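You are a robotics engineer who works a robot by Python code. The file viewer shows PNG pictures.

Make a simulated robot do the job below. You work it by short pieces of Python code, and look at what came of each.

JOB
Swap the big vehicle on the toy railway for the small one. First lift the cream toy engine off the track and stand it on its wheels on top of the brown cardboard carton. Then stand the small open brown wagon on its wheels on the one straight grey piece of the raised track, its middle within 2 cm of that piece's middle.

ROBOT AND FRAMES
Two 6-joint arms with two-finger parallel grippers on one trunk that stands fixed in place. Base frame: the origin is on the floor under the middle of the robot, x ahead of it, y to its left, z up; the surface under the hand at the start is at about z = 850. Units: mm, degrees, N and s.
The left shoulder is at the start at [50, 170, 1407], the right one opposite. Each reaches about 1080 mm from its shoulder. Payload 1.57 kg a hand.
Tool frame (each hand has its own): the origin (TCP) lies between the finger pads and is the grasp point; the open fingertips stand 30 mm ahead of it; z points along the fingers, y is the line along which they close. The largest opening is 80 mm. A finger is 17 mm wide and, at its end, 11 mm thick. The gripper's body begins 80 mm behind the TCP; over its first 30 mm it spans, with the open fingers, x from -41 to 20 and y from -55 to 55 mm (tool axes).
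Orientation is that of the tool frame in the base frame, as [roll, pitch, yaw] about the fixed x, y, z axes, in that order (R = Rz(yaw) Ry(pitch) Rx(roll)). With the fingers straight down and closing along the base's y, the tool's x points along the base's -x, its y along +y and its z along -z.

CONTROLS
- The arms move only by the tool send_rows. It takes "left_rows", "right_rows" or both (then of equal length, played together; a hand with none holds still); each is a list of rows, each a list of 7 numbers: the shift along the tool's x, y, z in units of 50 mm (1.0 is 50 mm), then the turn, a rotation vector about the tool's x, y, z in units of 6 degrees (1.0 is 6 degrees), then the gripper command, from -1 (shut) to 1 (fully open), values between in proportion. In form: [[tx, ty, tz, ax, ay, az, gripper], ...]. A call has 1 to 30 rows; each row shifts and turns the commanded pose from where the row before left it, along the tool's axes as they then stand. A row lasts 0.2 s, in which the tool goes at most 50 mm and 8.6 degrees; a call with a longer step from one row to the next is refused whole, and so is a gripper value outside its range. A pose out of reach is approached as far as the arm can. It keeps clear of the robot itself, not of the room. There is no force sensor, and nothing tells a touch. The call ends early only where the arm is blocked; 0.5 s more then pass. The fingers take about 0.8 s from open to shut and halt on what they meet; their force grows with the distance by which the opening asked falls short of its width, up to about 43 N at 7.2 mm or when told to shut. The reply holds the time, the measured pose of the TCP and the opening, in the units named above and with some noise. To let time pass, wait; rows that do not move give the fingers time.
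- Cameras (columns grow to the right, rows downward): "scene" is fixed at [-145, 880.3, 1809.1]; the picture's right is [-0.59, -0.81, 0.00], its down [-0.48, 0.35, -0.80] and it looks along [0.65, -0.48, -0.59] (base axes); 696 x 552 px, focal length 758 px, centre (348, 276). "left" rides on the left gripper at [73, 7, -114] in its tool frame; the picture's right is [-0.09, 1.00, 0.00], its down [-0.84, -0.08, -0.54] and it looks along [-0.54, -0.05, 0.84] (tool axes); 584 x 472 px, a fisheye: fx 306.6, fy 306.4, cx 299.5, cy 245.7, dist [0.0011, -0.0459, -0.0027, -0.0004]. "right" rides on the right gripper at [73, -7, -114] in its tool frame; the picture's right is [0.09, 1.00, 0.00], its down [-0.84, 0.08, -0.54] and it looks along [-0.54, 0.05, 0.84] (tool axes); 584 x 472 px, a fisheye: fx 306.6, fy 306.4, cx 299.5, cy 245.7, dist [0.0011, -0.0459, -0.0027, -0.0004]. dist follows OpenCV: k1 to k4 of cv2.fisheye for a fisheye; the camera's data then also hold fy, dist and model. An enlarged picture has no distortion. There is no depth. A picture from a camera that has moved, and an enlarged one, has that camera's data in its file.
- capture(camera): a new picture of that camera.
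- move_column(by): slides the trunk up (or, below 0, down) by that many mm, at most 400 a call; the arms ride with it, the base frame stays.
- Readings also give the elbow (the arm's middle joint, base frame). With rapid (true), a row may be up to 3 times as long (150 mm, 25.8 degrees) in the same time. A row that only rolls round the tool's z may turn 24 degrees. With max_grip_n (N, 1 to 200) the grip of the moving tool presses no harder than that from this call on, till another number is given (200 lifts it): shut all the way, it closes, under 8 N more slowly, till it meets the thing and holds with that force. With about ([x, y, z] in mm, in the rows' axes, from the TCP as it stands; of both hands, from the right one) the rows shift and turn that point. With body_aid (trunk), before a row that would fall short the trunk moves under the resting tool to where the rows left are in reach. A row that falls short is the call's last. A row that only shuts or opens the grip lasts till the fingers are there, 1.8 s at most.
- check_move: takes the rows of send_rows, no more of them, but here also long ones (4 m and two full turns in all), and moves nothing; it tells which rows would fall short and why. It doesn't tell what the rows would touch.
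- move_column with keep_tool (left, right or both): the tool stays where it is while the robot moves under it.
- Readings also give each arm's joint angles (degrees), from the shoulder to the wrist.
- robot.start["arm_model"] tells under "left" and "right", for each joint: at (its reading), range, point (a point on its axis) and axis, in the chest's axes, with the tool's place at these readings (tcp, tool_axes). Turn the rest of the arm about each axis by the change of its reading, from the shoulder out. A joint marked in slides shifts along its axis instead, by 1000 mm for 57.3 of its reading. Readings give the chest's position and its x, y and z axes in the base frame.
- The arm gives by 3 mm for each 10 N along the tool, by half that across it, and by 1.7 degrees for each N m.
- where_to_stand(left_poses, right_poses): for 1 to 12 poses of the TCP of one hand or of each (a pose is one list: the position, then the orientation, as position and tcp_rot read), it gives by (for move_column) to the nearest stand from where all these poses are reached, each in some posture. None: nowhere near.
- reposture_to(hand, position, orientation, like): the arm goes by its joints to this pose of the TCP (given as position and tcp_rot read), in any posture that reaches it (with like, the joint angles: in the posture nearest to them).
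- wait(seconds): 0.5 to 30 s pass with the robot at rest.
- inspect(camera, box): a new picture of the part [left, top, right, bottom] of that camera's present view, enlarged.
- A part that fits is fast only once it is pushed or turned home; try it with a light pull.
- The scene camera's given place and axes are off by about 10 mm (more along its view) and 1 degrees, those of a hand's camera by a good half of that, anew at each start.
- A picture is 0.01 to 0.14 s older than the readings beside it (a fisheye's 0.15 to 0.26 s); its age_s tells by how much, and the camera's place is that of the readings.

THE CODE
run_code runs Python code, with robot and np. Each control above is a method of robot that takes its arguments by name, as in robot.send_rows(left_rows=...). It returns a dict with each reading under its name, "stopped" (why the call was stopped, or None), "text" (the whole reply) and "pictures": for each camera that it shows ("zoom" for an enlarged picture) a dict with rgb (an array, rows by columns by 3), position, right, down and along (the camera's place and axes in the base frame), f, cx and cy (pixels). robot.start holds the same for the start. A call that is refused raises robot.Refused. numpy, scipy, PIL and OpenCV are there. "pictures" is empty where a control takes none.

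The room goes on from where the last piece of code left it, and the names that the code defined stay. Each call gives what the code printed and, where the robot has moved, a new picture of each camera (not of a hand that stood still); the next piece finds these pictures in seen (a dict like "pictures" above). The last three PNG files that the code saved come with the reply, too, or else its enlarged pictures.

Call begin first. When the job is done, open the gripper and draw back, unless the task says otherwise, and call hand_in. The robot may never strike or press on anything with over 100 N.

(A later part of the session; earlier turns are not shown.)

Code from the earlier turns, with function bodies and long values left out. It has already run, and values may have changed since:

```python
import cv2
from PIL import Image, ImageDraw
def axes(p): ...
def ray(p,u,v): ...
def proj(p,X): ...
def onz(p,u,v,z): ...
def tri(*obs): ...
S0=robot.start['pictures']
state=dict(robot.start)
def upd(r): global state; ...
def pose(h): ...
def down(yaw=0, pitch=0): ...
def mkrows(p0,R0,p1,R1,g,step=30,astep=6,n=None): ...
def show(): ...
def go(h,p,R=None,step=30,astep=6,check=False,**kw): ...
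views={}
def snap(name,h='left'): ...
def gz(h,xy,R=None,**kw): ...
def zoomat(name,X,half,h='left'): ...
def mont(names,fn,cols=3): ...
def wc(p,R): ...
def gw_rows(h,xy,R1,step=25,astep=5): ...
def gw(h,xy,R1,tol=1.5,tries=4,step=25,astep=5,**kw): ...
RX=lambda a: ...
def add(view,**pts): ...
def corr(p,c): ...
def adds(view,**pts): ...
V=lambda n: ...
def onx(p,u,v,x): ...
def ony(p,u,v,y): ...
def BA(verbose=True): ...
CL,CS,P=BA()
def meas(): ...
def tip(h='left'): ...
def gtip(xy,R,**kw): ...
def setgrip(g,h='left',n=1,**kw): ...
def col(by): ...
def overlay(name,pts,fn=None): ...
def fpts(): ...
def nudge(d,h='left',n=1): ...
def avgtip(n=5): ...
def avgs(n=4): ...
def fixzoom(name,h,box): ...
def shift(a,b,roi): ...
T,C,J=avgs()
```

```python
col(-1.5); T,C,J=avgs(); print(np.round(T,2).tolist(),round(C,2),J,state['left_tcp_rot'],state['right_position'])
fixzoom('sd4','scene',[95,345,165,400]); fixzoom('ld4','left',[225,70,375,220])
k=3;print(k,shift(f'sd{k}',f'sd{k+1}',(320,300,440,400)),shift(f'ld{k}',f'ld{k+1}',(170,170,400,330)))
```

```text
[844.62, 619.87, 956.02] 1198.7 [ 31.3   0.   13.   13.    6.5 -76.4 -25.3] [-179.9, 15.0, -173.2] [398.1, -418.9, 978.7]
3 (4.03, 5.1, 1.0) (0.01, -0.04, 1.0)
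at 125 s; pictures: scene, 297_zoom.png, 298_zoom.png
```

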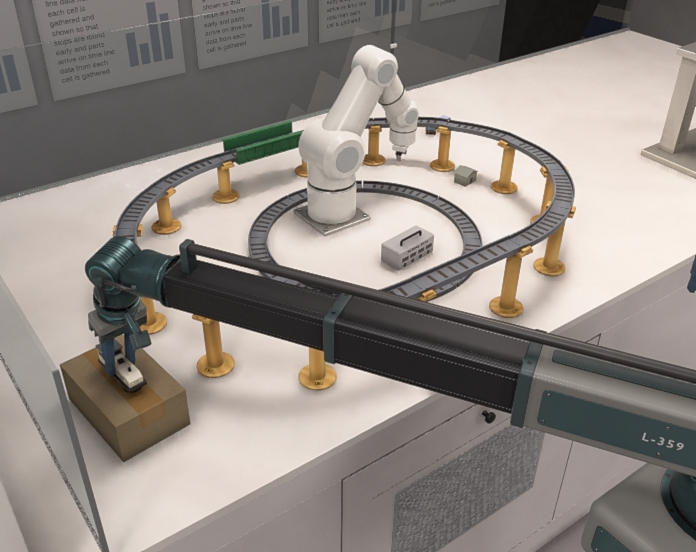

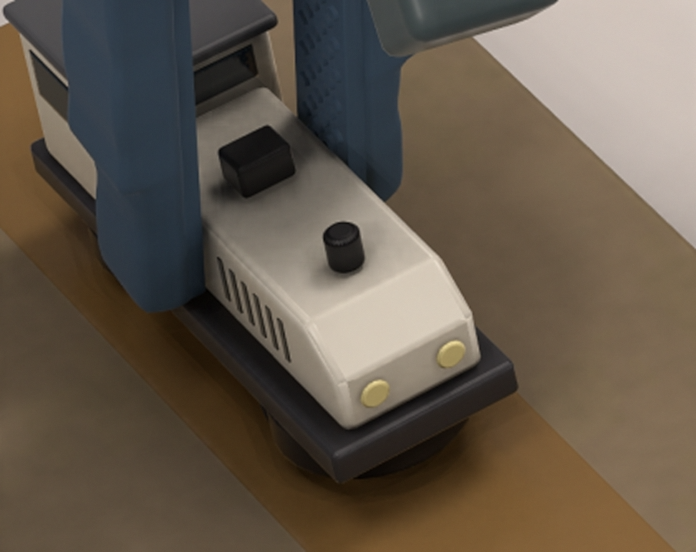

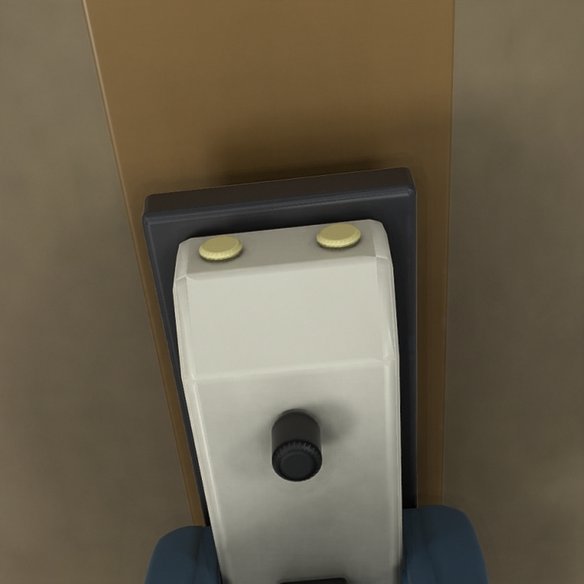

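```python
for k in (4,5):
    col(-1.5); T,C,J=avgs(); print(np.round(T,2).tolist(),round(C,2),J,state['left_tcp_rot'],state['right_position'])
    fixzoom(f'sd{k+1}','scene',[95,345,165,400]); fixzoom(f'ld{k+1}','left',[225,70,375,220])
    s_=shift(f'sd{k}',f'sd{k+1}',(320,300,440,400)); print(k,s_,shift(f'ld{k}',f'ld{k+1}',(170,170,400,330)))
    if s_[1]<3: break
```

```text
[844.87, 619.1, 956.84] 1196.8 [ 31.3   0.   13.   13.    6.6 -76.4 -25.3] [-179.8, 15.1, -173.2] [396.4, -419.1, 977.1]
4 (3.83, 3.79, 0.999) (0.1, 0.2, 1.0)
[844.03, 619.29, 954.85] 1196.0 [ 31.3   0.   13.   13.    6.6 -76.4 -25.3] [-179.7, 15.2, -173.1] [396.8, -419.4, 975.4]
5 (3.49, 2.39, 0.999) (0.09, 0.75, 1.0)
at 132 s; pictures: scene, 307_zoom.png, 314_zoom.png, 315_zoom.png
```

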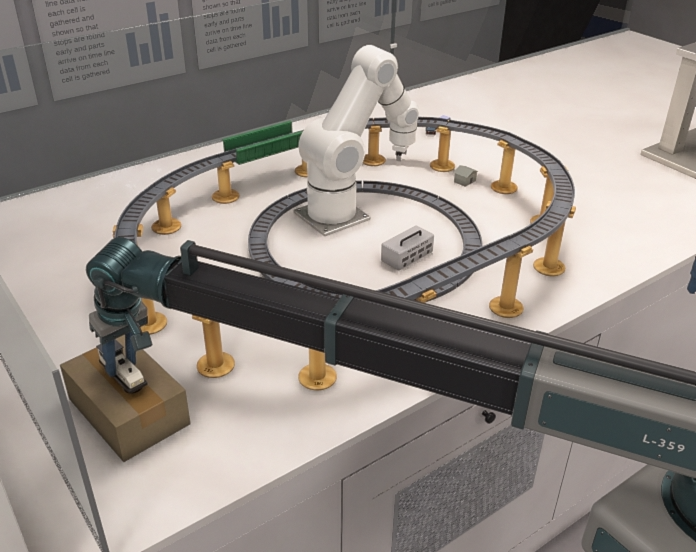

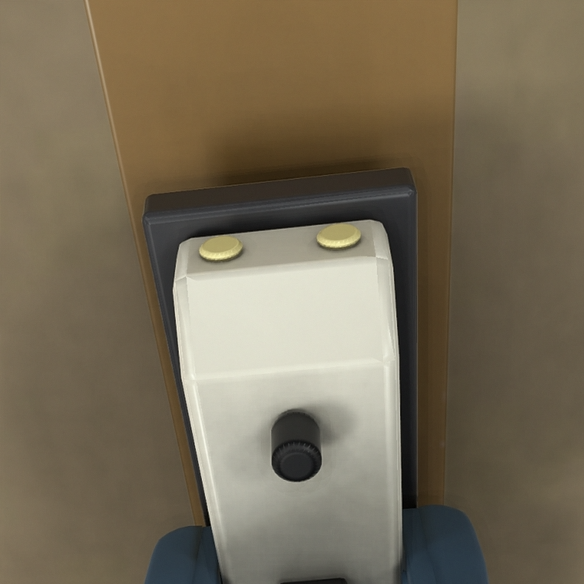

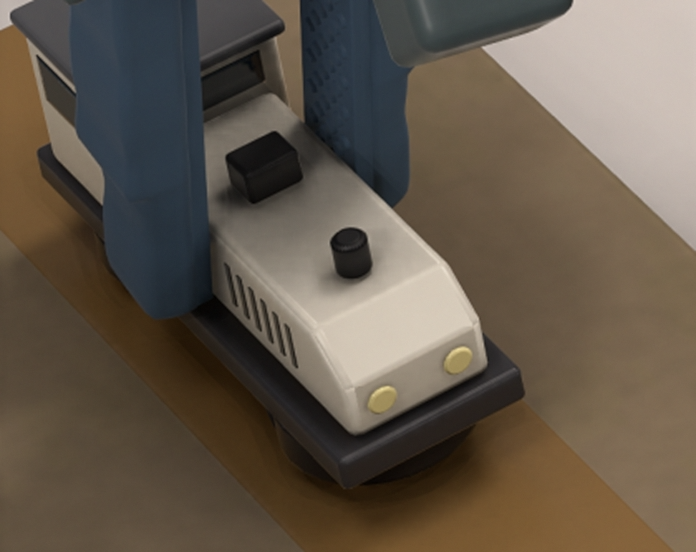

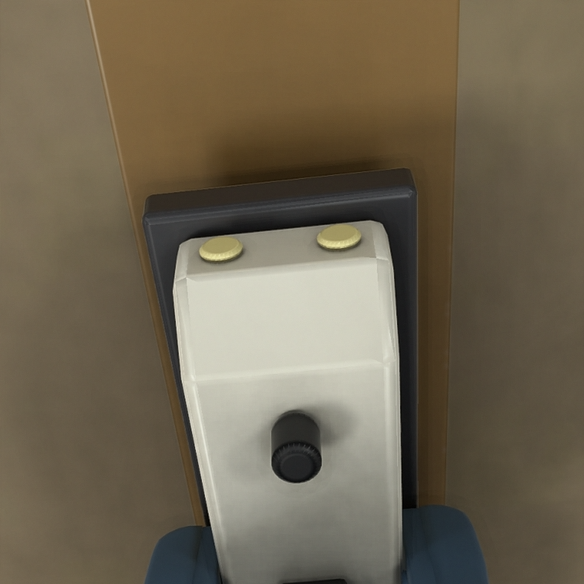

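```python
col(1.5)
setgrip(-0.2); upd(robot.wait(seconds=0.5)); print(state['left_gripper_width'])
setgrip(0.4); upd(robot.wait(seconds=0.7)); print(state['left_gripper_width'])
fixzoom('sd7','scene',[95,345,165,400])
col(60); print(tip())
fixzoom('sd8','scene',[95,345,165,400]); print(shift('sd7','sd8',(320,300,440,400)))
col(100); print(tip())
zoomat('s9',[848,621,940],70,'scene')
```

```text
33.6
55.6
[ 847.3  619.2 1014. ]
(-0.25, -0.18, 0.995)
[ 846.1  617.7 1113.3]
at 141 s; pictures: scene, right, left, s9.png
```

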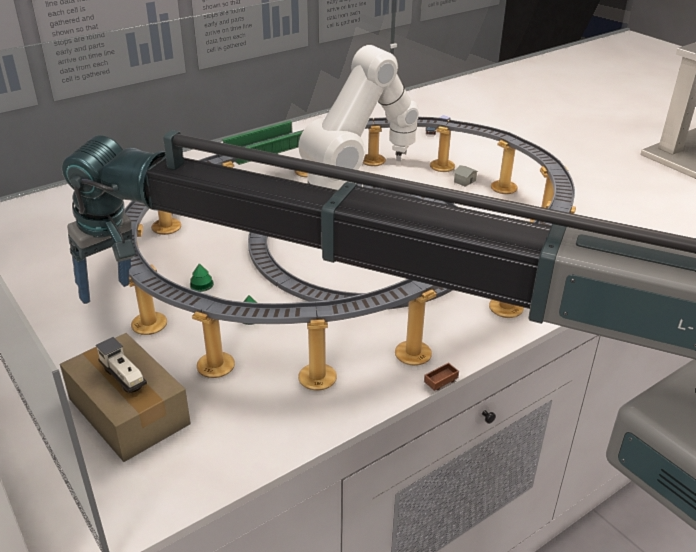

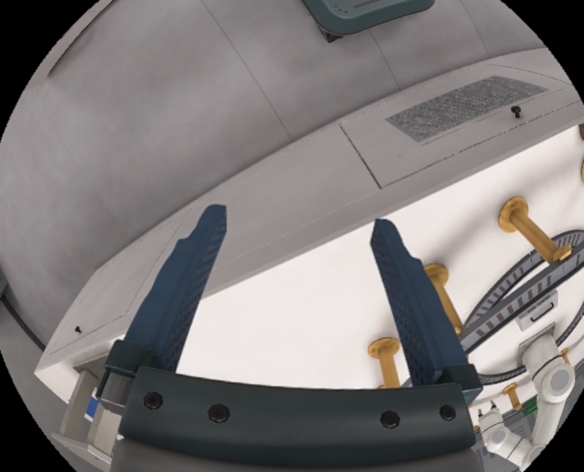

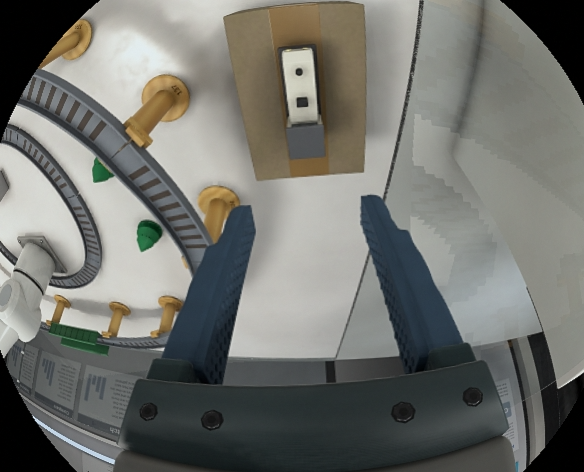

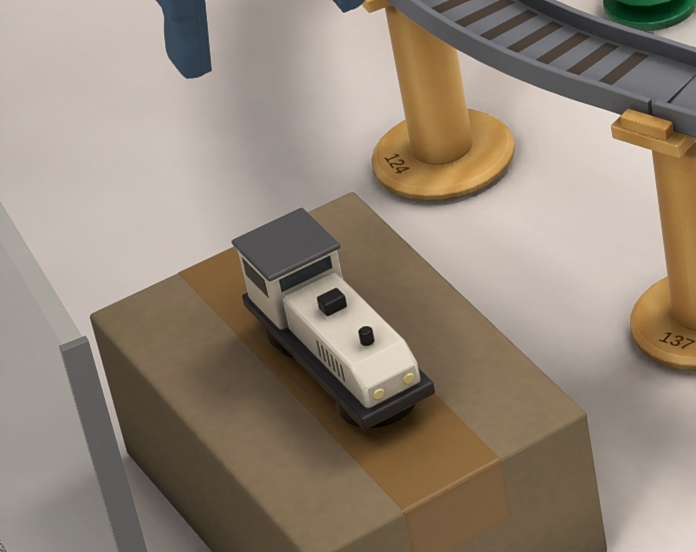

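```python
setgrip(1.0)
Rw=down(0,12)
gtip([720,300],Rw,tol=10)
gtip([790,-17],Rw,tol=4); snap('t1'); zoomat('t1T',[677,-17,1012],150)
gtip([715,-17],down(0,0),tol=4); snap('t2'); zoomat('t2A',[677,-143,1012],50); zoomat('t2B',[677,110,1012],50); zoomat('t2T',[677,-17,1012],170)
gtip([585.3,119.4],Rw,tol=1.5); print(tip()); show()
zoomat('s10',[677,-17,1012],90,'scene')
mont(['t1','t2','t2T','t2A','t2B','s10'],'m1.png')
```

```text
["left hand out of reach, approached as far as the arm can: row 6 (row 6: the arm can't take that pose from this posture; short by 12.0 mm and 0.0 degrees)"]
["left hand out of reach, approached as far as the arm can: row 8 (row 8: the arm can't take that pose from this posture; short by 20.0 mm and 1.0 degrees)"]
["left hand out of reach, approached as far as the arm can: row 3 (row 3: the arm can't take that pose from this posture; short by 10.0 mm and 1.0 degrees)"]
[ 584.6  120.1 1111.9]
left [578.2, 120.1, 1141.2] [-180.0, 12.3, 180.0] 79.5 [-5.9, 0.0, 2.3, 2.3, -1.3, -77.7, 6.0]
right [398.4, -419.6, 1135.8] [179.8, 0.0, 145.3] 80.0 [35.6, 0.0, 0.1, 1.4, 0.1, -90.0, -1.0]
chest [0.2, -0.3, 1357.1] t 160.7 stopped None
m1.png 696 584
at 161 s; pictures: scene, left, t2B.png, t2T.png, s10.png
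```

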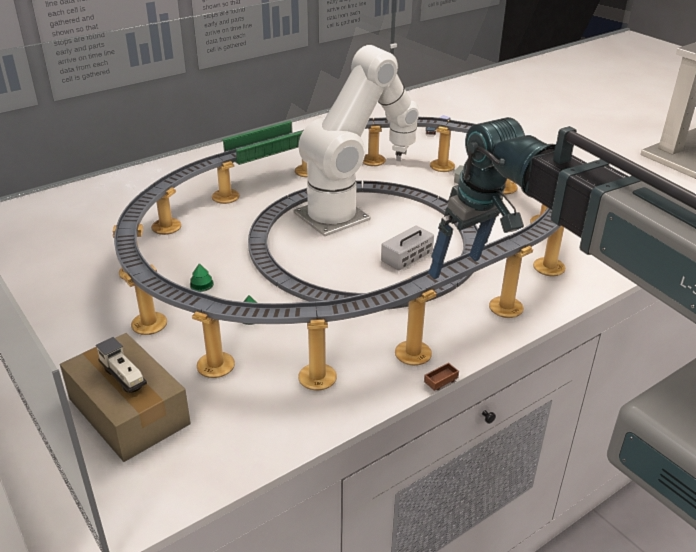

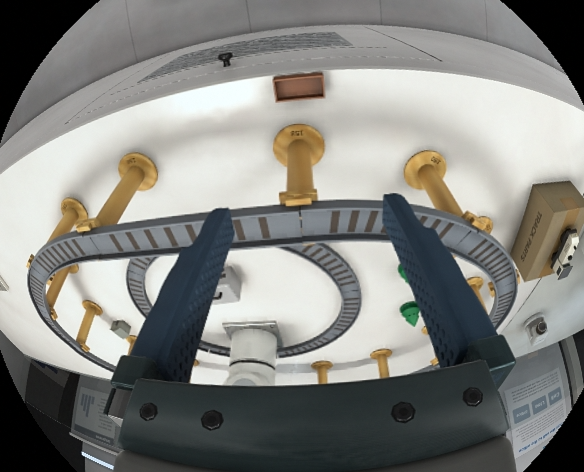

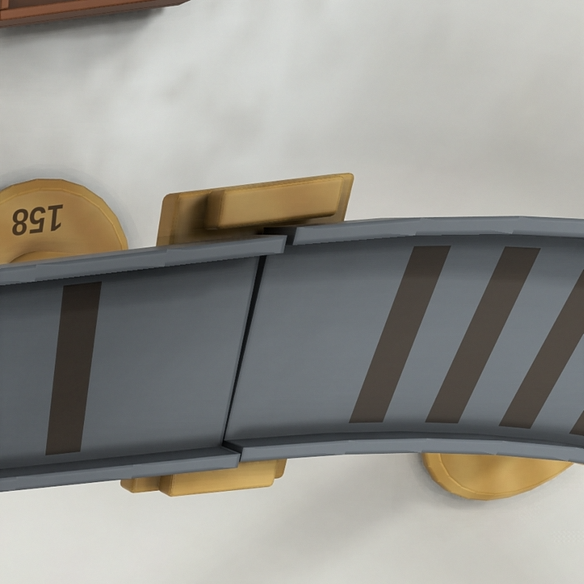

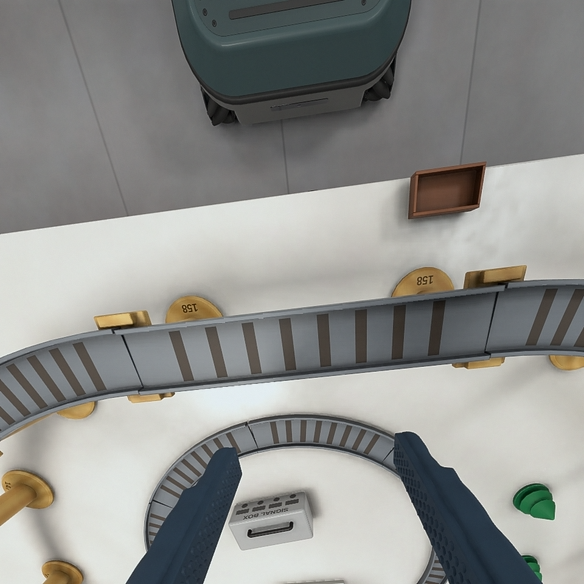

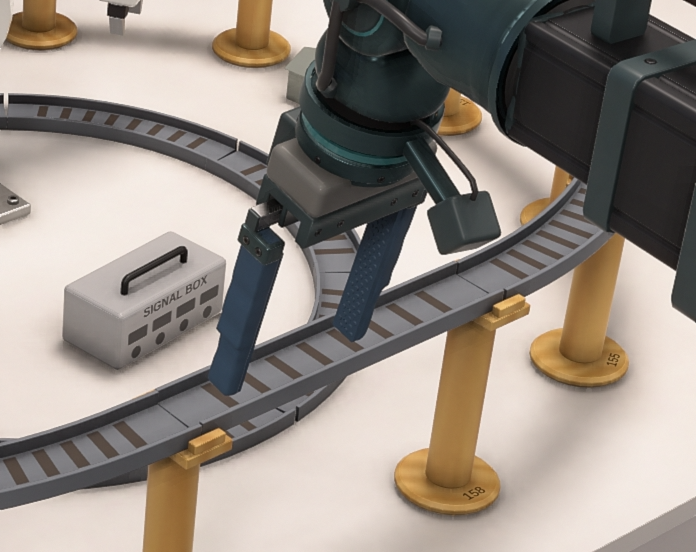

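```python
print(onz(V('t2T'),294,344,1011.5),onz(V('t2T'),324,341,1011.5),onz(V('t2T'),287,344,1011.5))
col(-120); print(tip())
col(925-tip()[2]); print(tip()); show()
zoomat('u1',tip()+[0,0,-30],110); zoomat('s11',[600,120,960],110,'scene')
```

```text
[ 676.1  -26.5 1011.5] [ 676.3   -5.1 1011.5] [ 675.6  -31.4 1011.5]
[584.  119.8 992.6]
[583.1 119.8 924.4]
left [576.7, 119.8, 953.7] [-180.0, 12.4, 180.0] 79.5 [-5.8, 0.0, 2.3, 2.3, -1.3, -77.6, 6.0]
right [399.0, -418.7, 947.8] [179.8, 0.0, 145.3] 80.0 [35.6, 0.0, 0.1, 1.4, 0.1, -90.0, -1.0]
chest [1.0, -0.4, 1169.3] t 165.0 stopped None
at 165 s; pictures: scene, right, left, u1.png, s11.png
```

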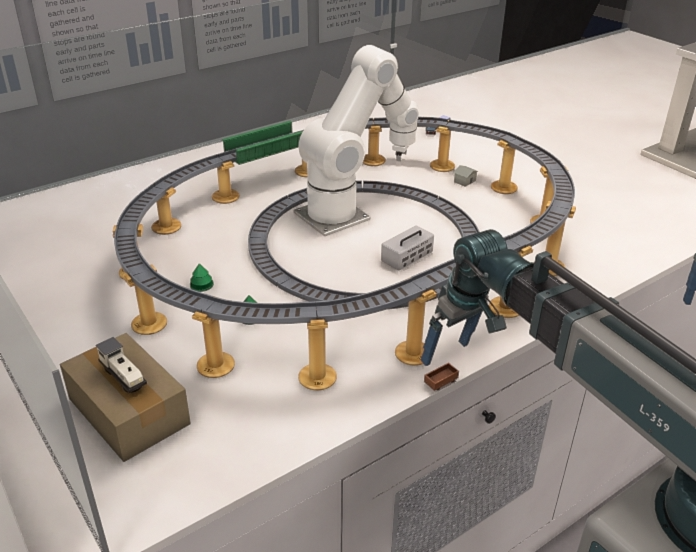

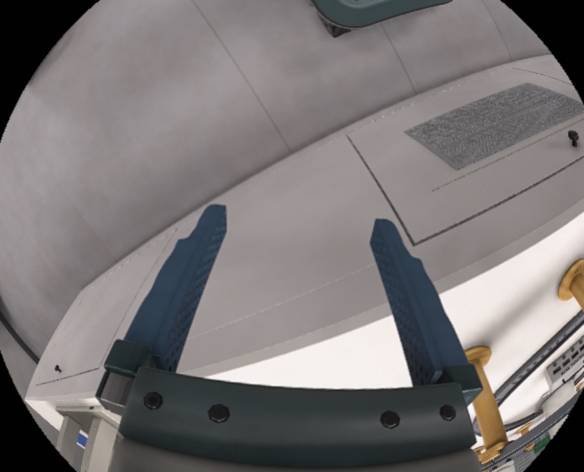

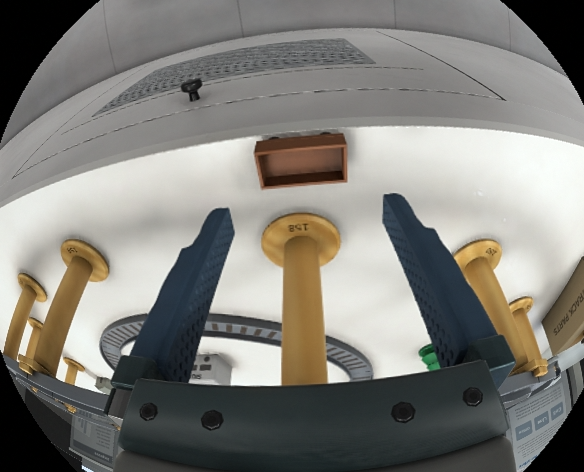

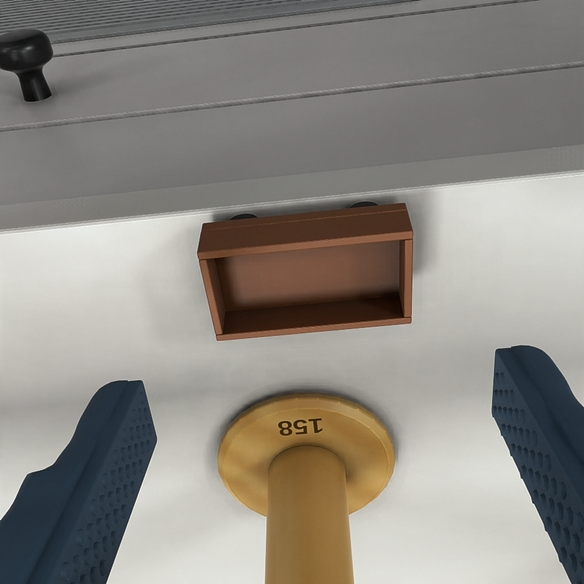

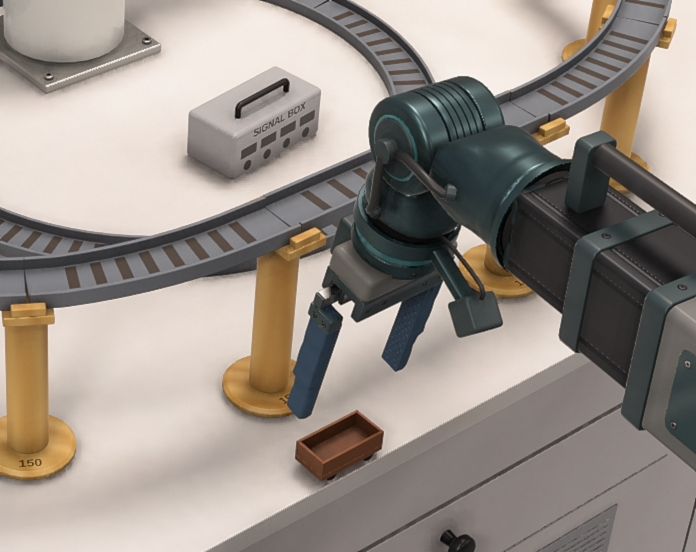

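```python
for uv in[(198,252),(413,231),(411,323),(217,340)]: print(onz(V('u1'),*uv,873.3))
def intool(name,u,v,zt=30):
    p,R=views[name]['tcp']; o,d=ray(V(name),u,v); o=R.inv().apply(o-p); d=R.inv().apply(d); return o+d*(zt-o[2])/d[2]
for uv in[(143,380),(157,438),(496,349),(492,410)]: print(intool('u1',*uv))
col(884-tip()[2]); print(avgtip(3))
zoomat('u2',tip()+[0,0,-10],100); zoomat('s12',[585,120,880],40,'scene')
for n in('u2','s12'): overlay(n,fpts()+[P[k] for k in('W1','W2','W3','W4')])
mont(['u2_o','s12_o'],'m1.png',2)
```

```text
[569.3  90.4 873.3]
[569.3 150.  873.3]
[599.1 149.9 873.3]
[598.9  90.1 873.3]
[  9.  -38.9  30. ]
[ -6.9 -39.   30. ]
[ 9.1 42.8 30. ]
[-6.7 42.8 30. ]
[584.2 121.8 883.3]
m1.png 696 584
at 168 s; pictures: scene, right, left, u2.png, s12.png, m1.png
```

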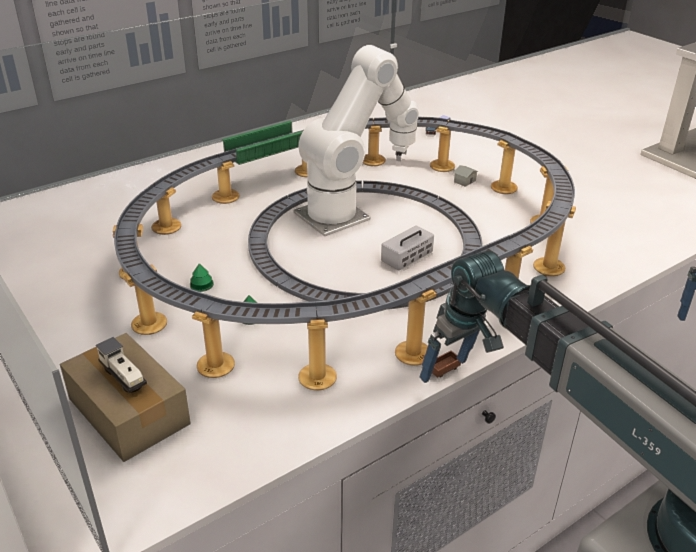

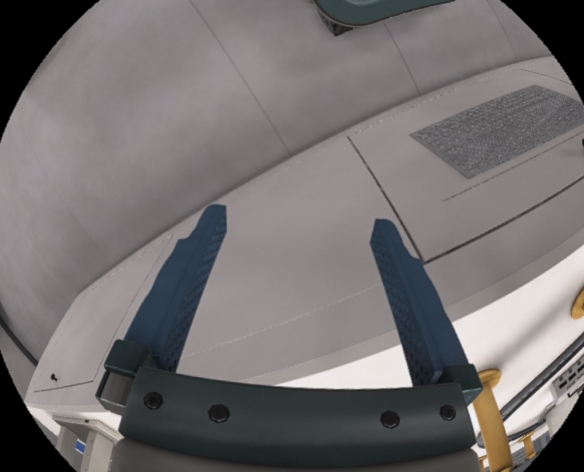

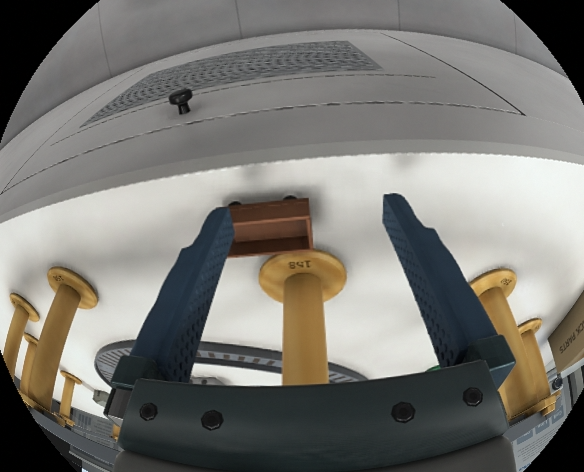

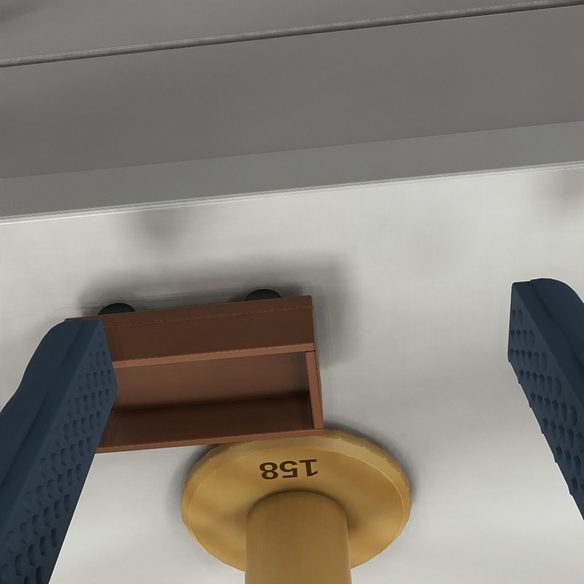

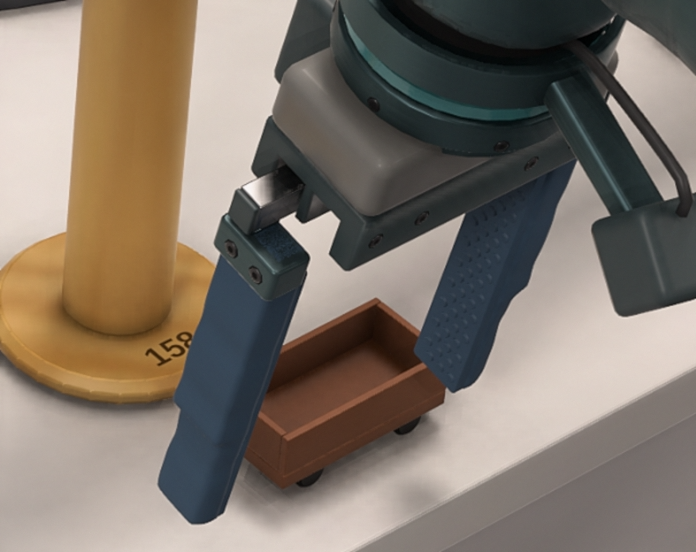

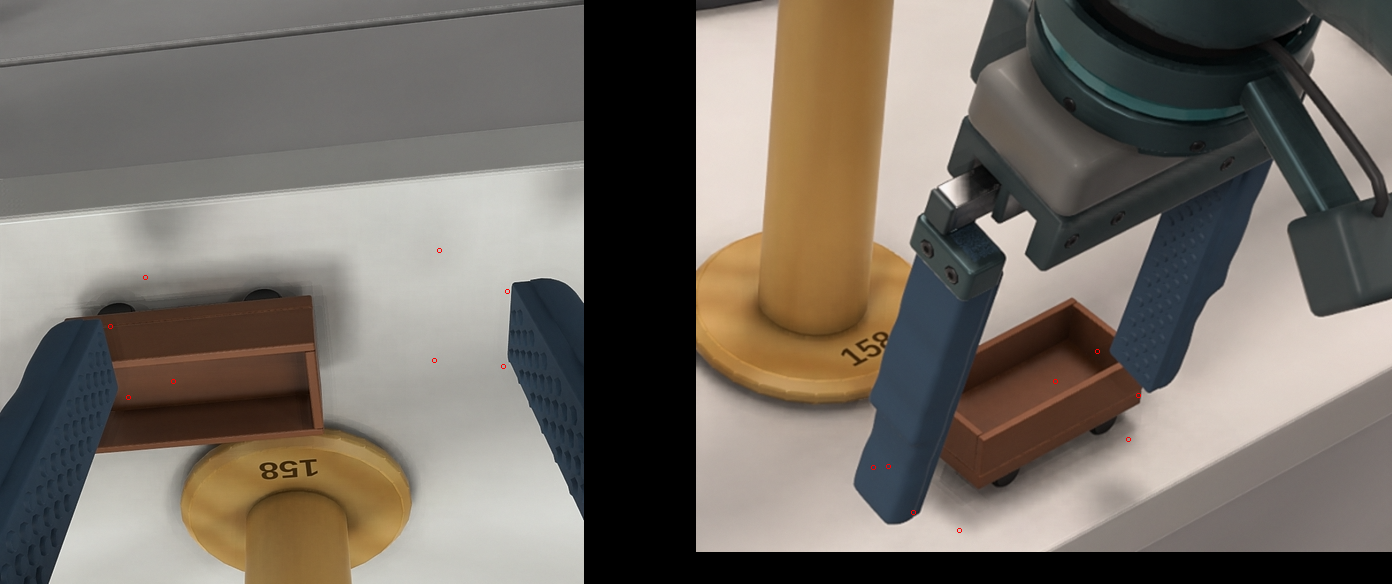

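```python
col(40); print(tip())
zoomat('u3',[610,100,865],80); zoomat('s13',[605,100,870],40,'scene')
upd(robot.wait(seconds=3))
z=zoomat('s14',[605,100,870],40,'scene'); print(shift('s13','s14',(250,230,470,380)))
sc=robot.capture(camera='scene')['pictures']['scene']['rgb'].astype(float); s0=S0['scene']['rgb'].astype(float)
df=np.abs(sc*s0.mean()/sc.mean()-s0).max(2); Image.fromarray(np.clip(df*4,0,255).astype(np.uint8)).save('diff.png')
```

```text
[584.6 119.9 924. ]
(-0.01, -0.0, 1.0)
at 173 s; pictures: scene, right, left, s13.png, s14.png, diff.png
```

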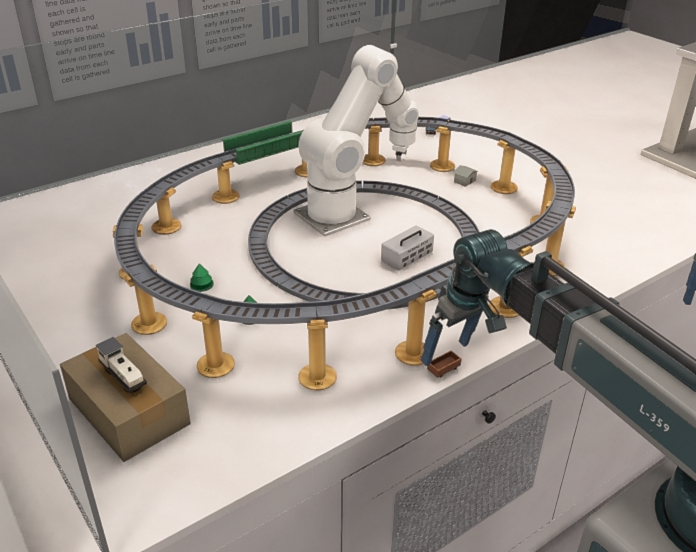

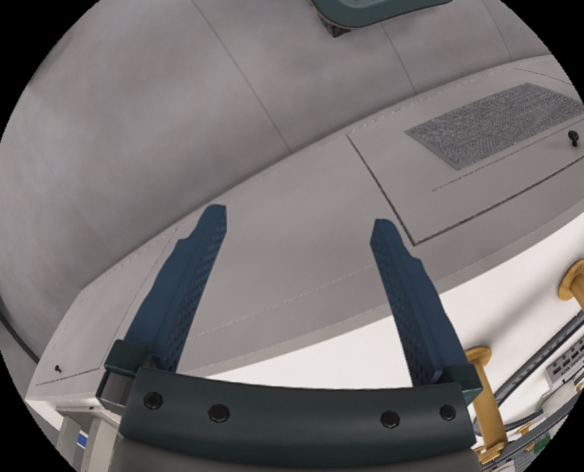

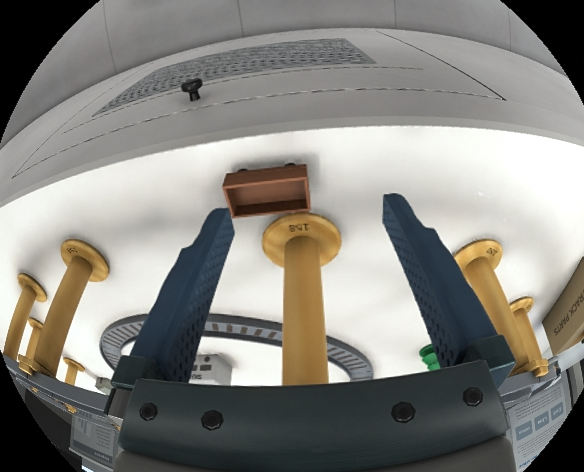

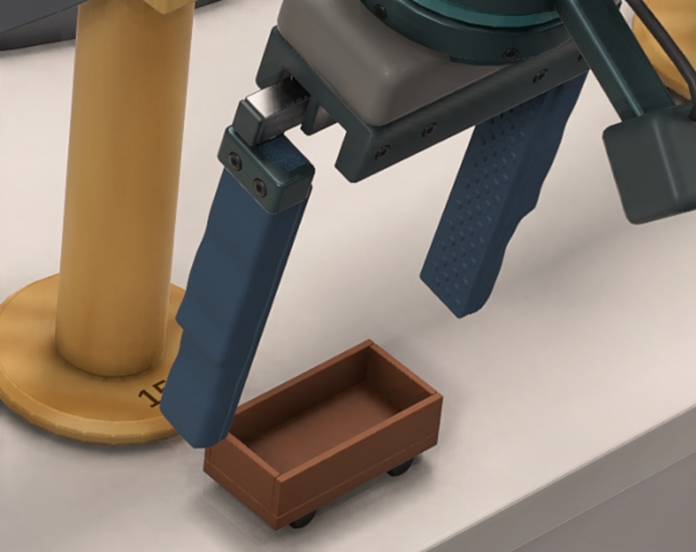

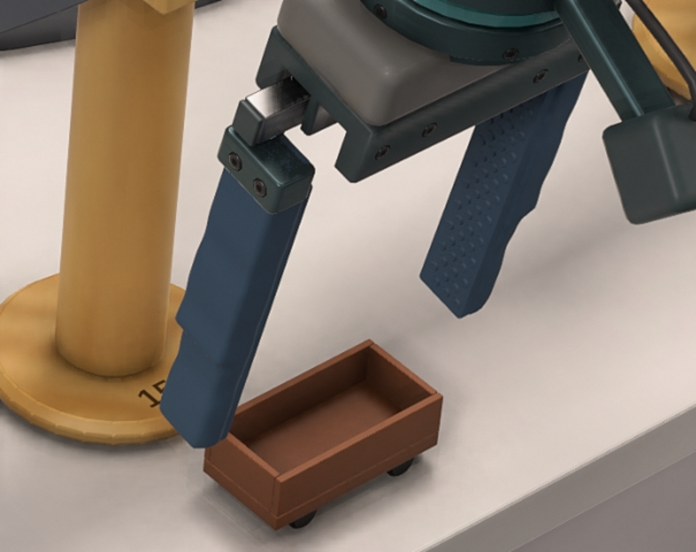

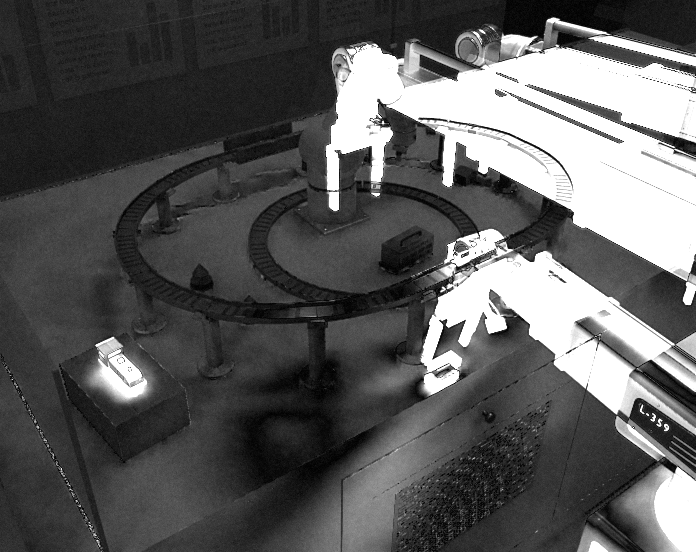

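View /workdir/runs/start0/u3.png

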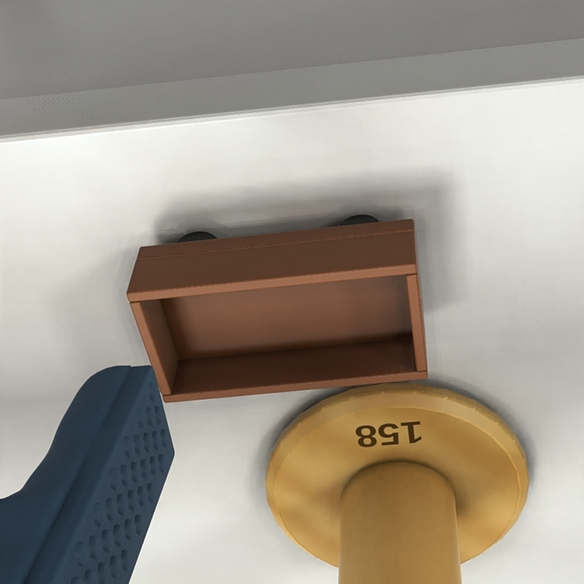

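```python
for uv in[(443,395),(277,477),(370,339)]: print(onz(V('s14'),*uv,873.3))
print('clamp',tri((V('kB'),1484-1168,178),(V('mB'),1517-1168,737-584),(V('t2B'),353,174)),tri((V('kB'),1314-1168,200),(V('mB'),1322-1168,756-584),(V('t2B'),166,195)))
print('pillar foot near edge',onz(V('u1'),305,392,852))
```

```text
[593.9  61.7 873.3]
[595.1 121.  873.3]
[623.   62.1 873.3]
clamp (array([ 646.5,  127.8, 1006. ]), array([0.8, 0.5, 0.8])) (array([ 646.3,   91.3, 1004.7]), array([0.5, 0.7, 1.1]))
pillar foot near edge [640. 114. 852.]
at 173 s; pictures: none, as the robot has not moved
```

```python
Wn=np.array([onz(V('u3'),*uv,873.3) for uv in[(127,294),(417,266),(427,379),(164,403)]]); print(Wn,Wn.mean(0))
e=(Wn[1]+Wn[2]-Wn[0]-Wn[3]); wy=-np.degrees(np.arctan2(e[0],e[1])); print('yaw',wy)
Rw=down(wy,17)
cen=Wn.mean(0)
gtip([cen[0]+2.5,cen[1]-1.5],Rw,tol=1.2,step=8,astep=1.5); print(tip())
col(885-tip()[2]); print(avgtip(3)); show()
zoomat('u4',tip()+[0,0,-10],100); zoomat('s15',[610,95,930],75,'scene')
```

```text
[[593.7  61.7 873.3]
 [593.4 121.6 873.3]
 [622.9 121.5 873.3]
 [623.3  61.7 873.3]] [608.3  91.6 873.3]
yaw 0.33801927884444805
[610.7  91.  929.5]
[611.4  91.4 884.8]
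left [602.5, 91.4, 913.5] [-179.9, 17.2, -179.5] 79.5 [-9.1, 0.0, 2.6, 2.6, -2.8, -73.0, 10.1]
right [398.5, -418.3, 903.5] [179.8, 0.0, 145.3] 80.0 [35.6, 0.0, 0.1, 1.4, 0.1, -90.0, -1.0]
chest [0.7, -0.1, 1124.1] t 179.1 stopped None
at 179 s; pictures: scene, right, left, u4.png, s15.png
```

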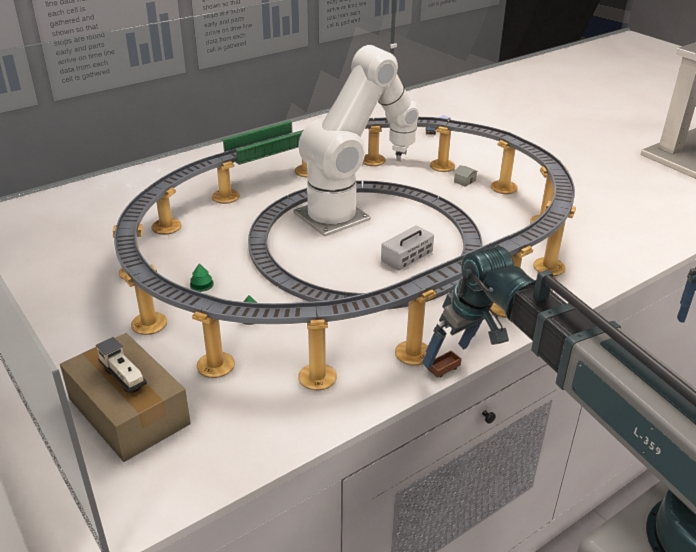

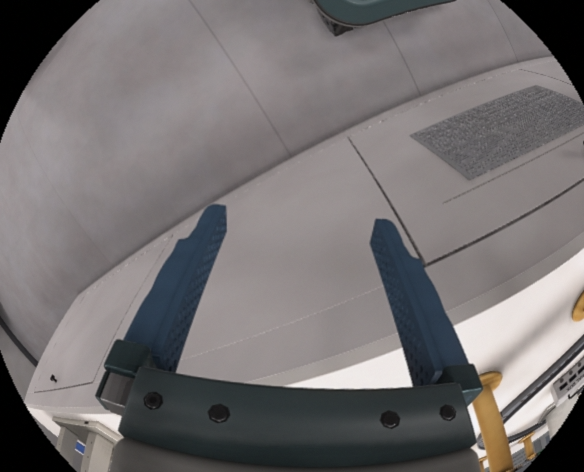

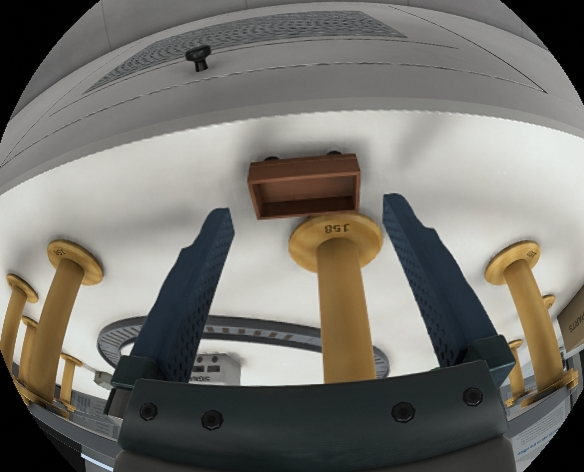

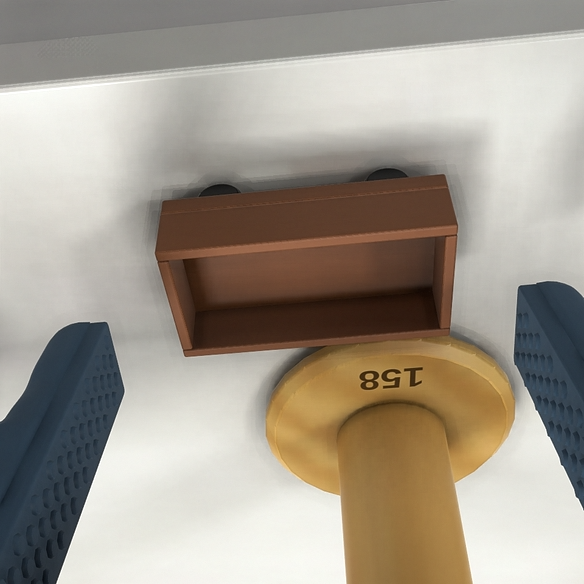

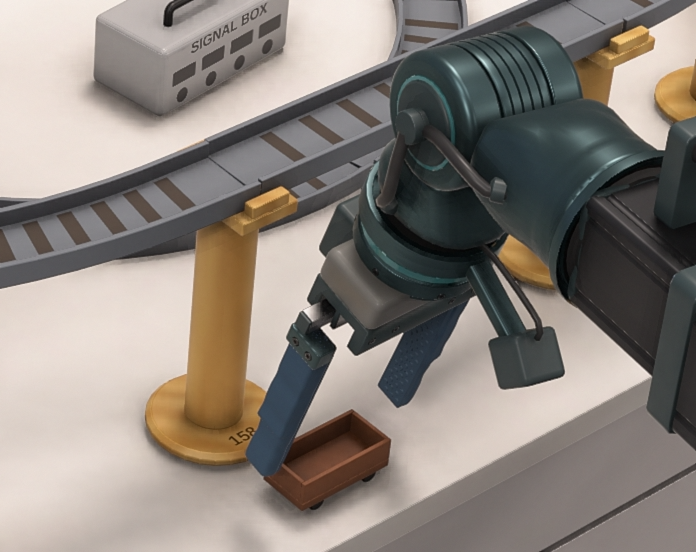

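```python
Wn=np.array([onz(V('u4'),*uv,873.3) for uv in[(155,252),(458,224),(451,336),(184,357)]]); print(Wn,Wn.mean(0))
print('bottom',onx(V('u4'),162,202,Wn[0,0]),onx(V('u4'),444,174,Wn[1,0]))
p,R=views['u4']['tcp']; F=np.array([p+R.apply(intool('u4',*uv)) for uv in[(107,322),(124,389),(519,286),(514,358)]]); print('fingers',F.mean(0))
d=Wn.mean(0)+[2.3,0,0]-F.mean(0); d[2]=0; print(d)
if np.linalg.norm(d)>1: nudge(d)
col(860-tip()[2]); print(avgtip(3))
zoomat('u5',tip()+[0,0,5],100); zoomat('s16',[608,92,875],40,'scene')
```

```text
[[592.3  62.4 873.3]
 [591.7 121.8 873.3]
 [622.  122.5 873.3]
 [622.2  62.3 873.3]] [607.1  92.2 873.3]
bottom [592.3  62.3 856.7] [591.7 121.5 856.4]
fingers [609.2  92.2 884.2]
[0.2 0.1 0. ]
[611.4  91.4 860. ]
at 182 s; pictures: scene, right, left, u5.png, s16.png
```

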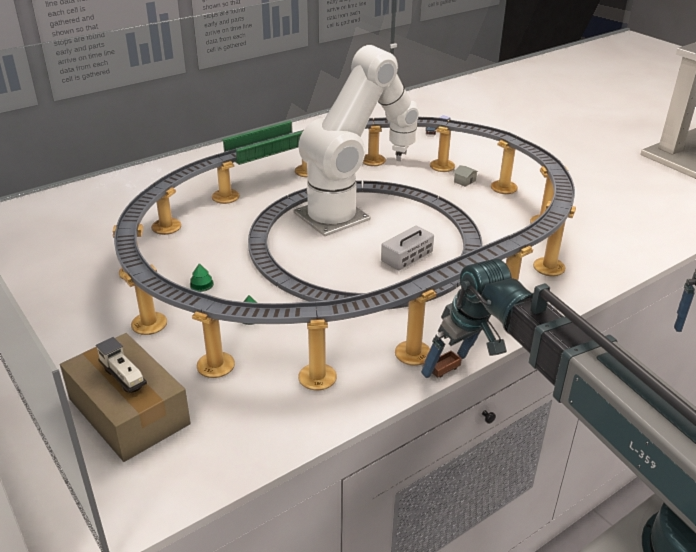

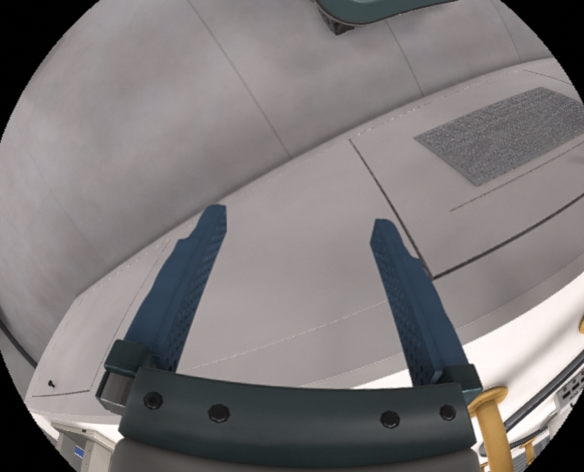

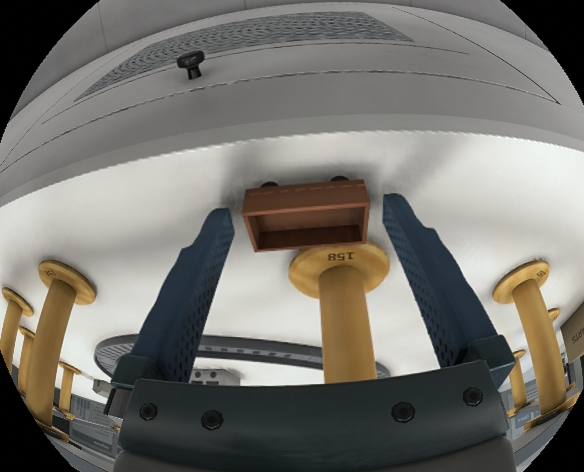

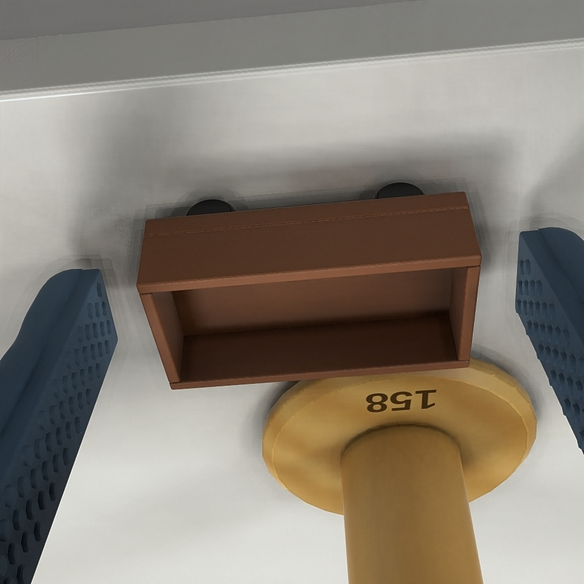

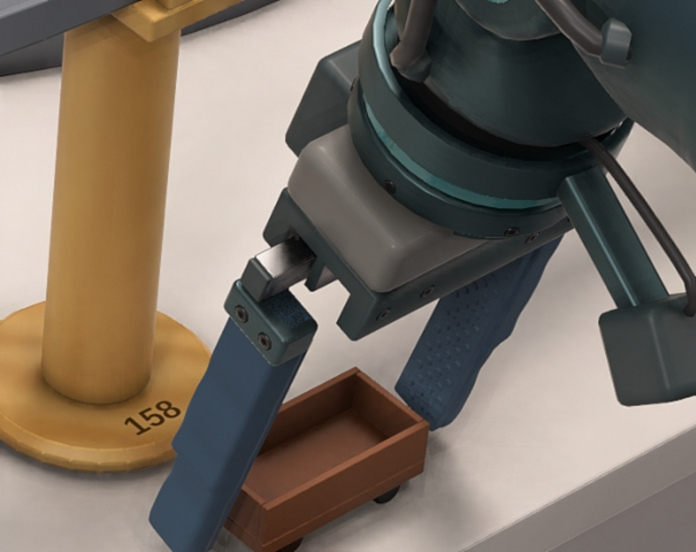

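```python
setgrip(0.65,max_grip_n=10); upd(robot.wait(seconds=0.5)); print(state['left_gripper_width'])
setgrip(-1,max_grip_n=10); upd(robot.wait(seconds=1.0)); print(state['left_gripper_width'])
Tw=avgtip(); print(Tw,state['left_tcp_rot']); Rw_meas=pose('left')[1]
boxW=[208,130,408,330]
z=fixzoom('w0','left',boxW); z['tcp']=pose('left')
col(20); print(tip(),state['left_gripper_width'])
z=fixzoom('w1','left',boxW); z['tcp']=pose('left')
print(shift('w0','w1',(170,200,430,330)))
zoomat('s17',[608,92,890],40,'scene')
mont(['w0','w1'],'m1.png',2)
```

```text
68.7
59.7
[610.8  90.  860.5] [180.0, 17.0, -179.6]
[610.6  91.6 881.3] 59.7
(0.73, 0.19, 0.99)
m1.png 584 584
at 192 s; pictures: scene, right, left, s17.png, m1.png
```

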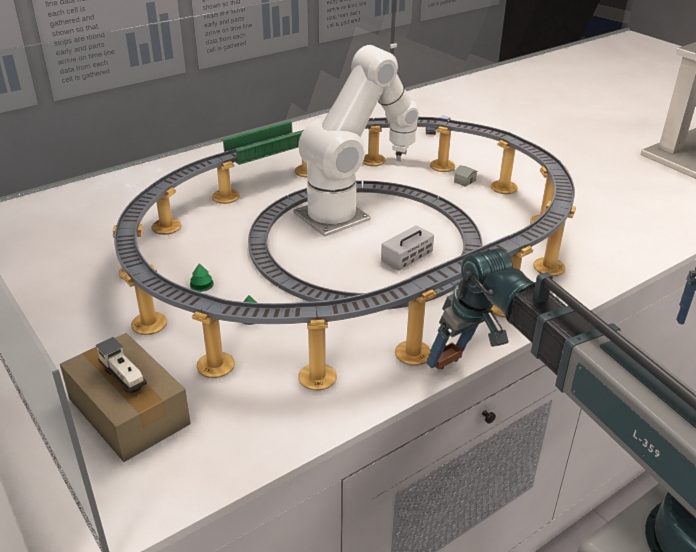

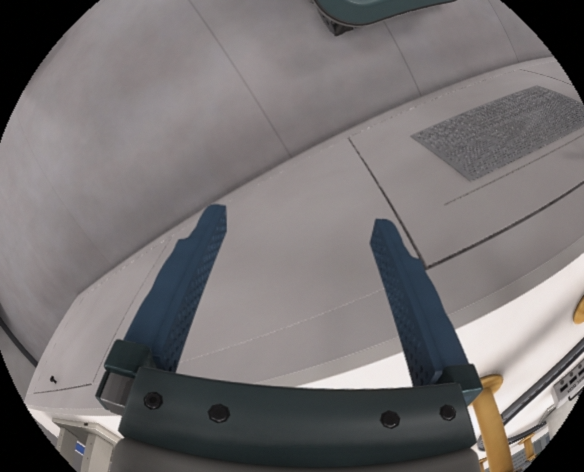

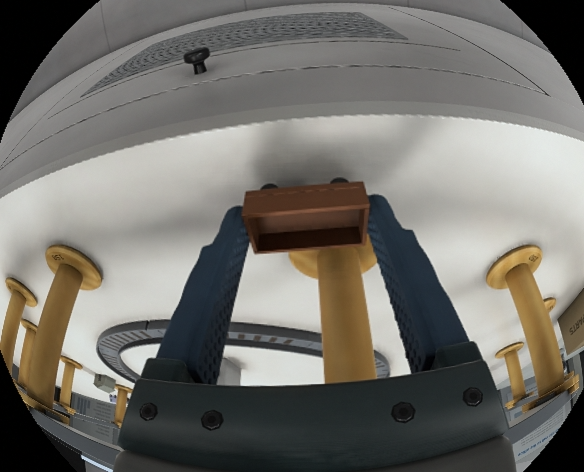

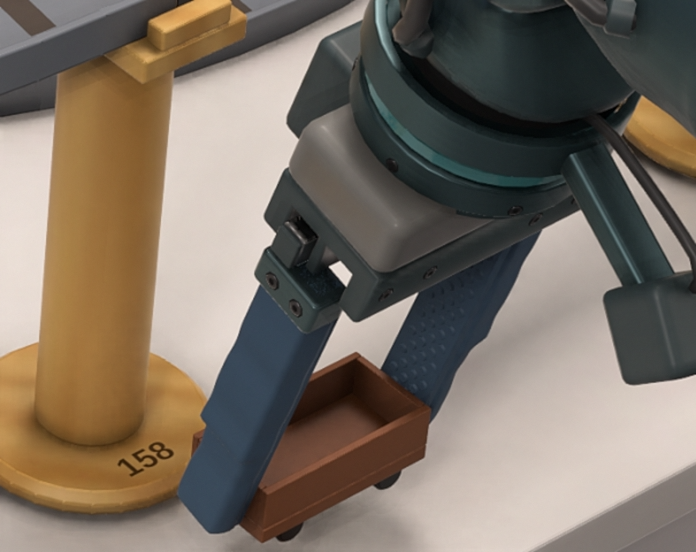

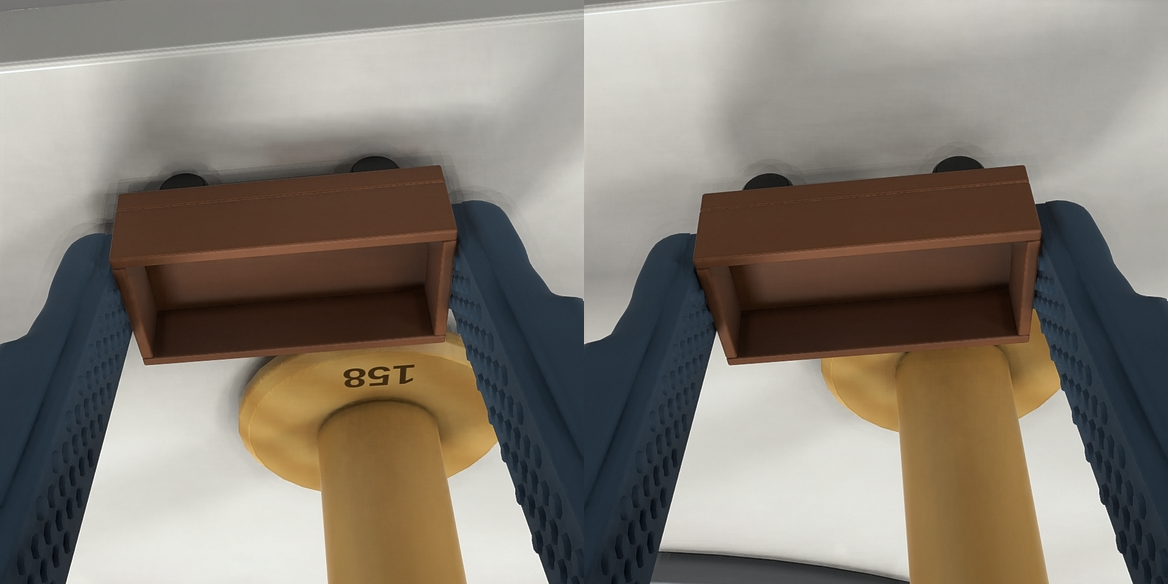

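```python
nudge([-20,0,0],n=3); print(tip())
col(1065-tip()[2]); print(tip())
Rt=down(0,17)
gtip([679.3,-17.2],Rt,tol=1.2,step=12,astep=2); print(avgtip(3)); show()
z=fixzoom('w2','left',boxW); print(shift('w0','w2',(170,200,430,330)))
zoomat('v1',[677,-17,1025],170); zoomat('s18',[677,-17,1030],70,'scene')
```

```text
[591.1  91.5 880. ]
[ 591.8   92.6 1064.9]
[ 679.8  -17.6 1065.4]
left [670.9, -17.7, 1094.0] [179.8, 17.3, -180.0] 59.7 [-18.7, 0.0, 5.3, 5.3, -5.9, -73.7, 19.6]
right [398.9, -419.7, 1083.4] [179.8, 0.0, 145.3] 80.0 [35.6, 0.0, 0.1, 1.4, 0.1, -90.0, -1.0]
chest [2.4, -0.2, 1305.1] t 201.8 stopped None
(0.52, 1.11, 0.941)
at 202 s; pictures: scene, right, left, v1.png, s18.png
```

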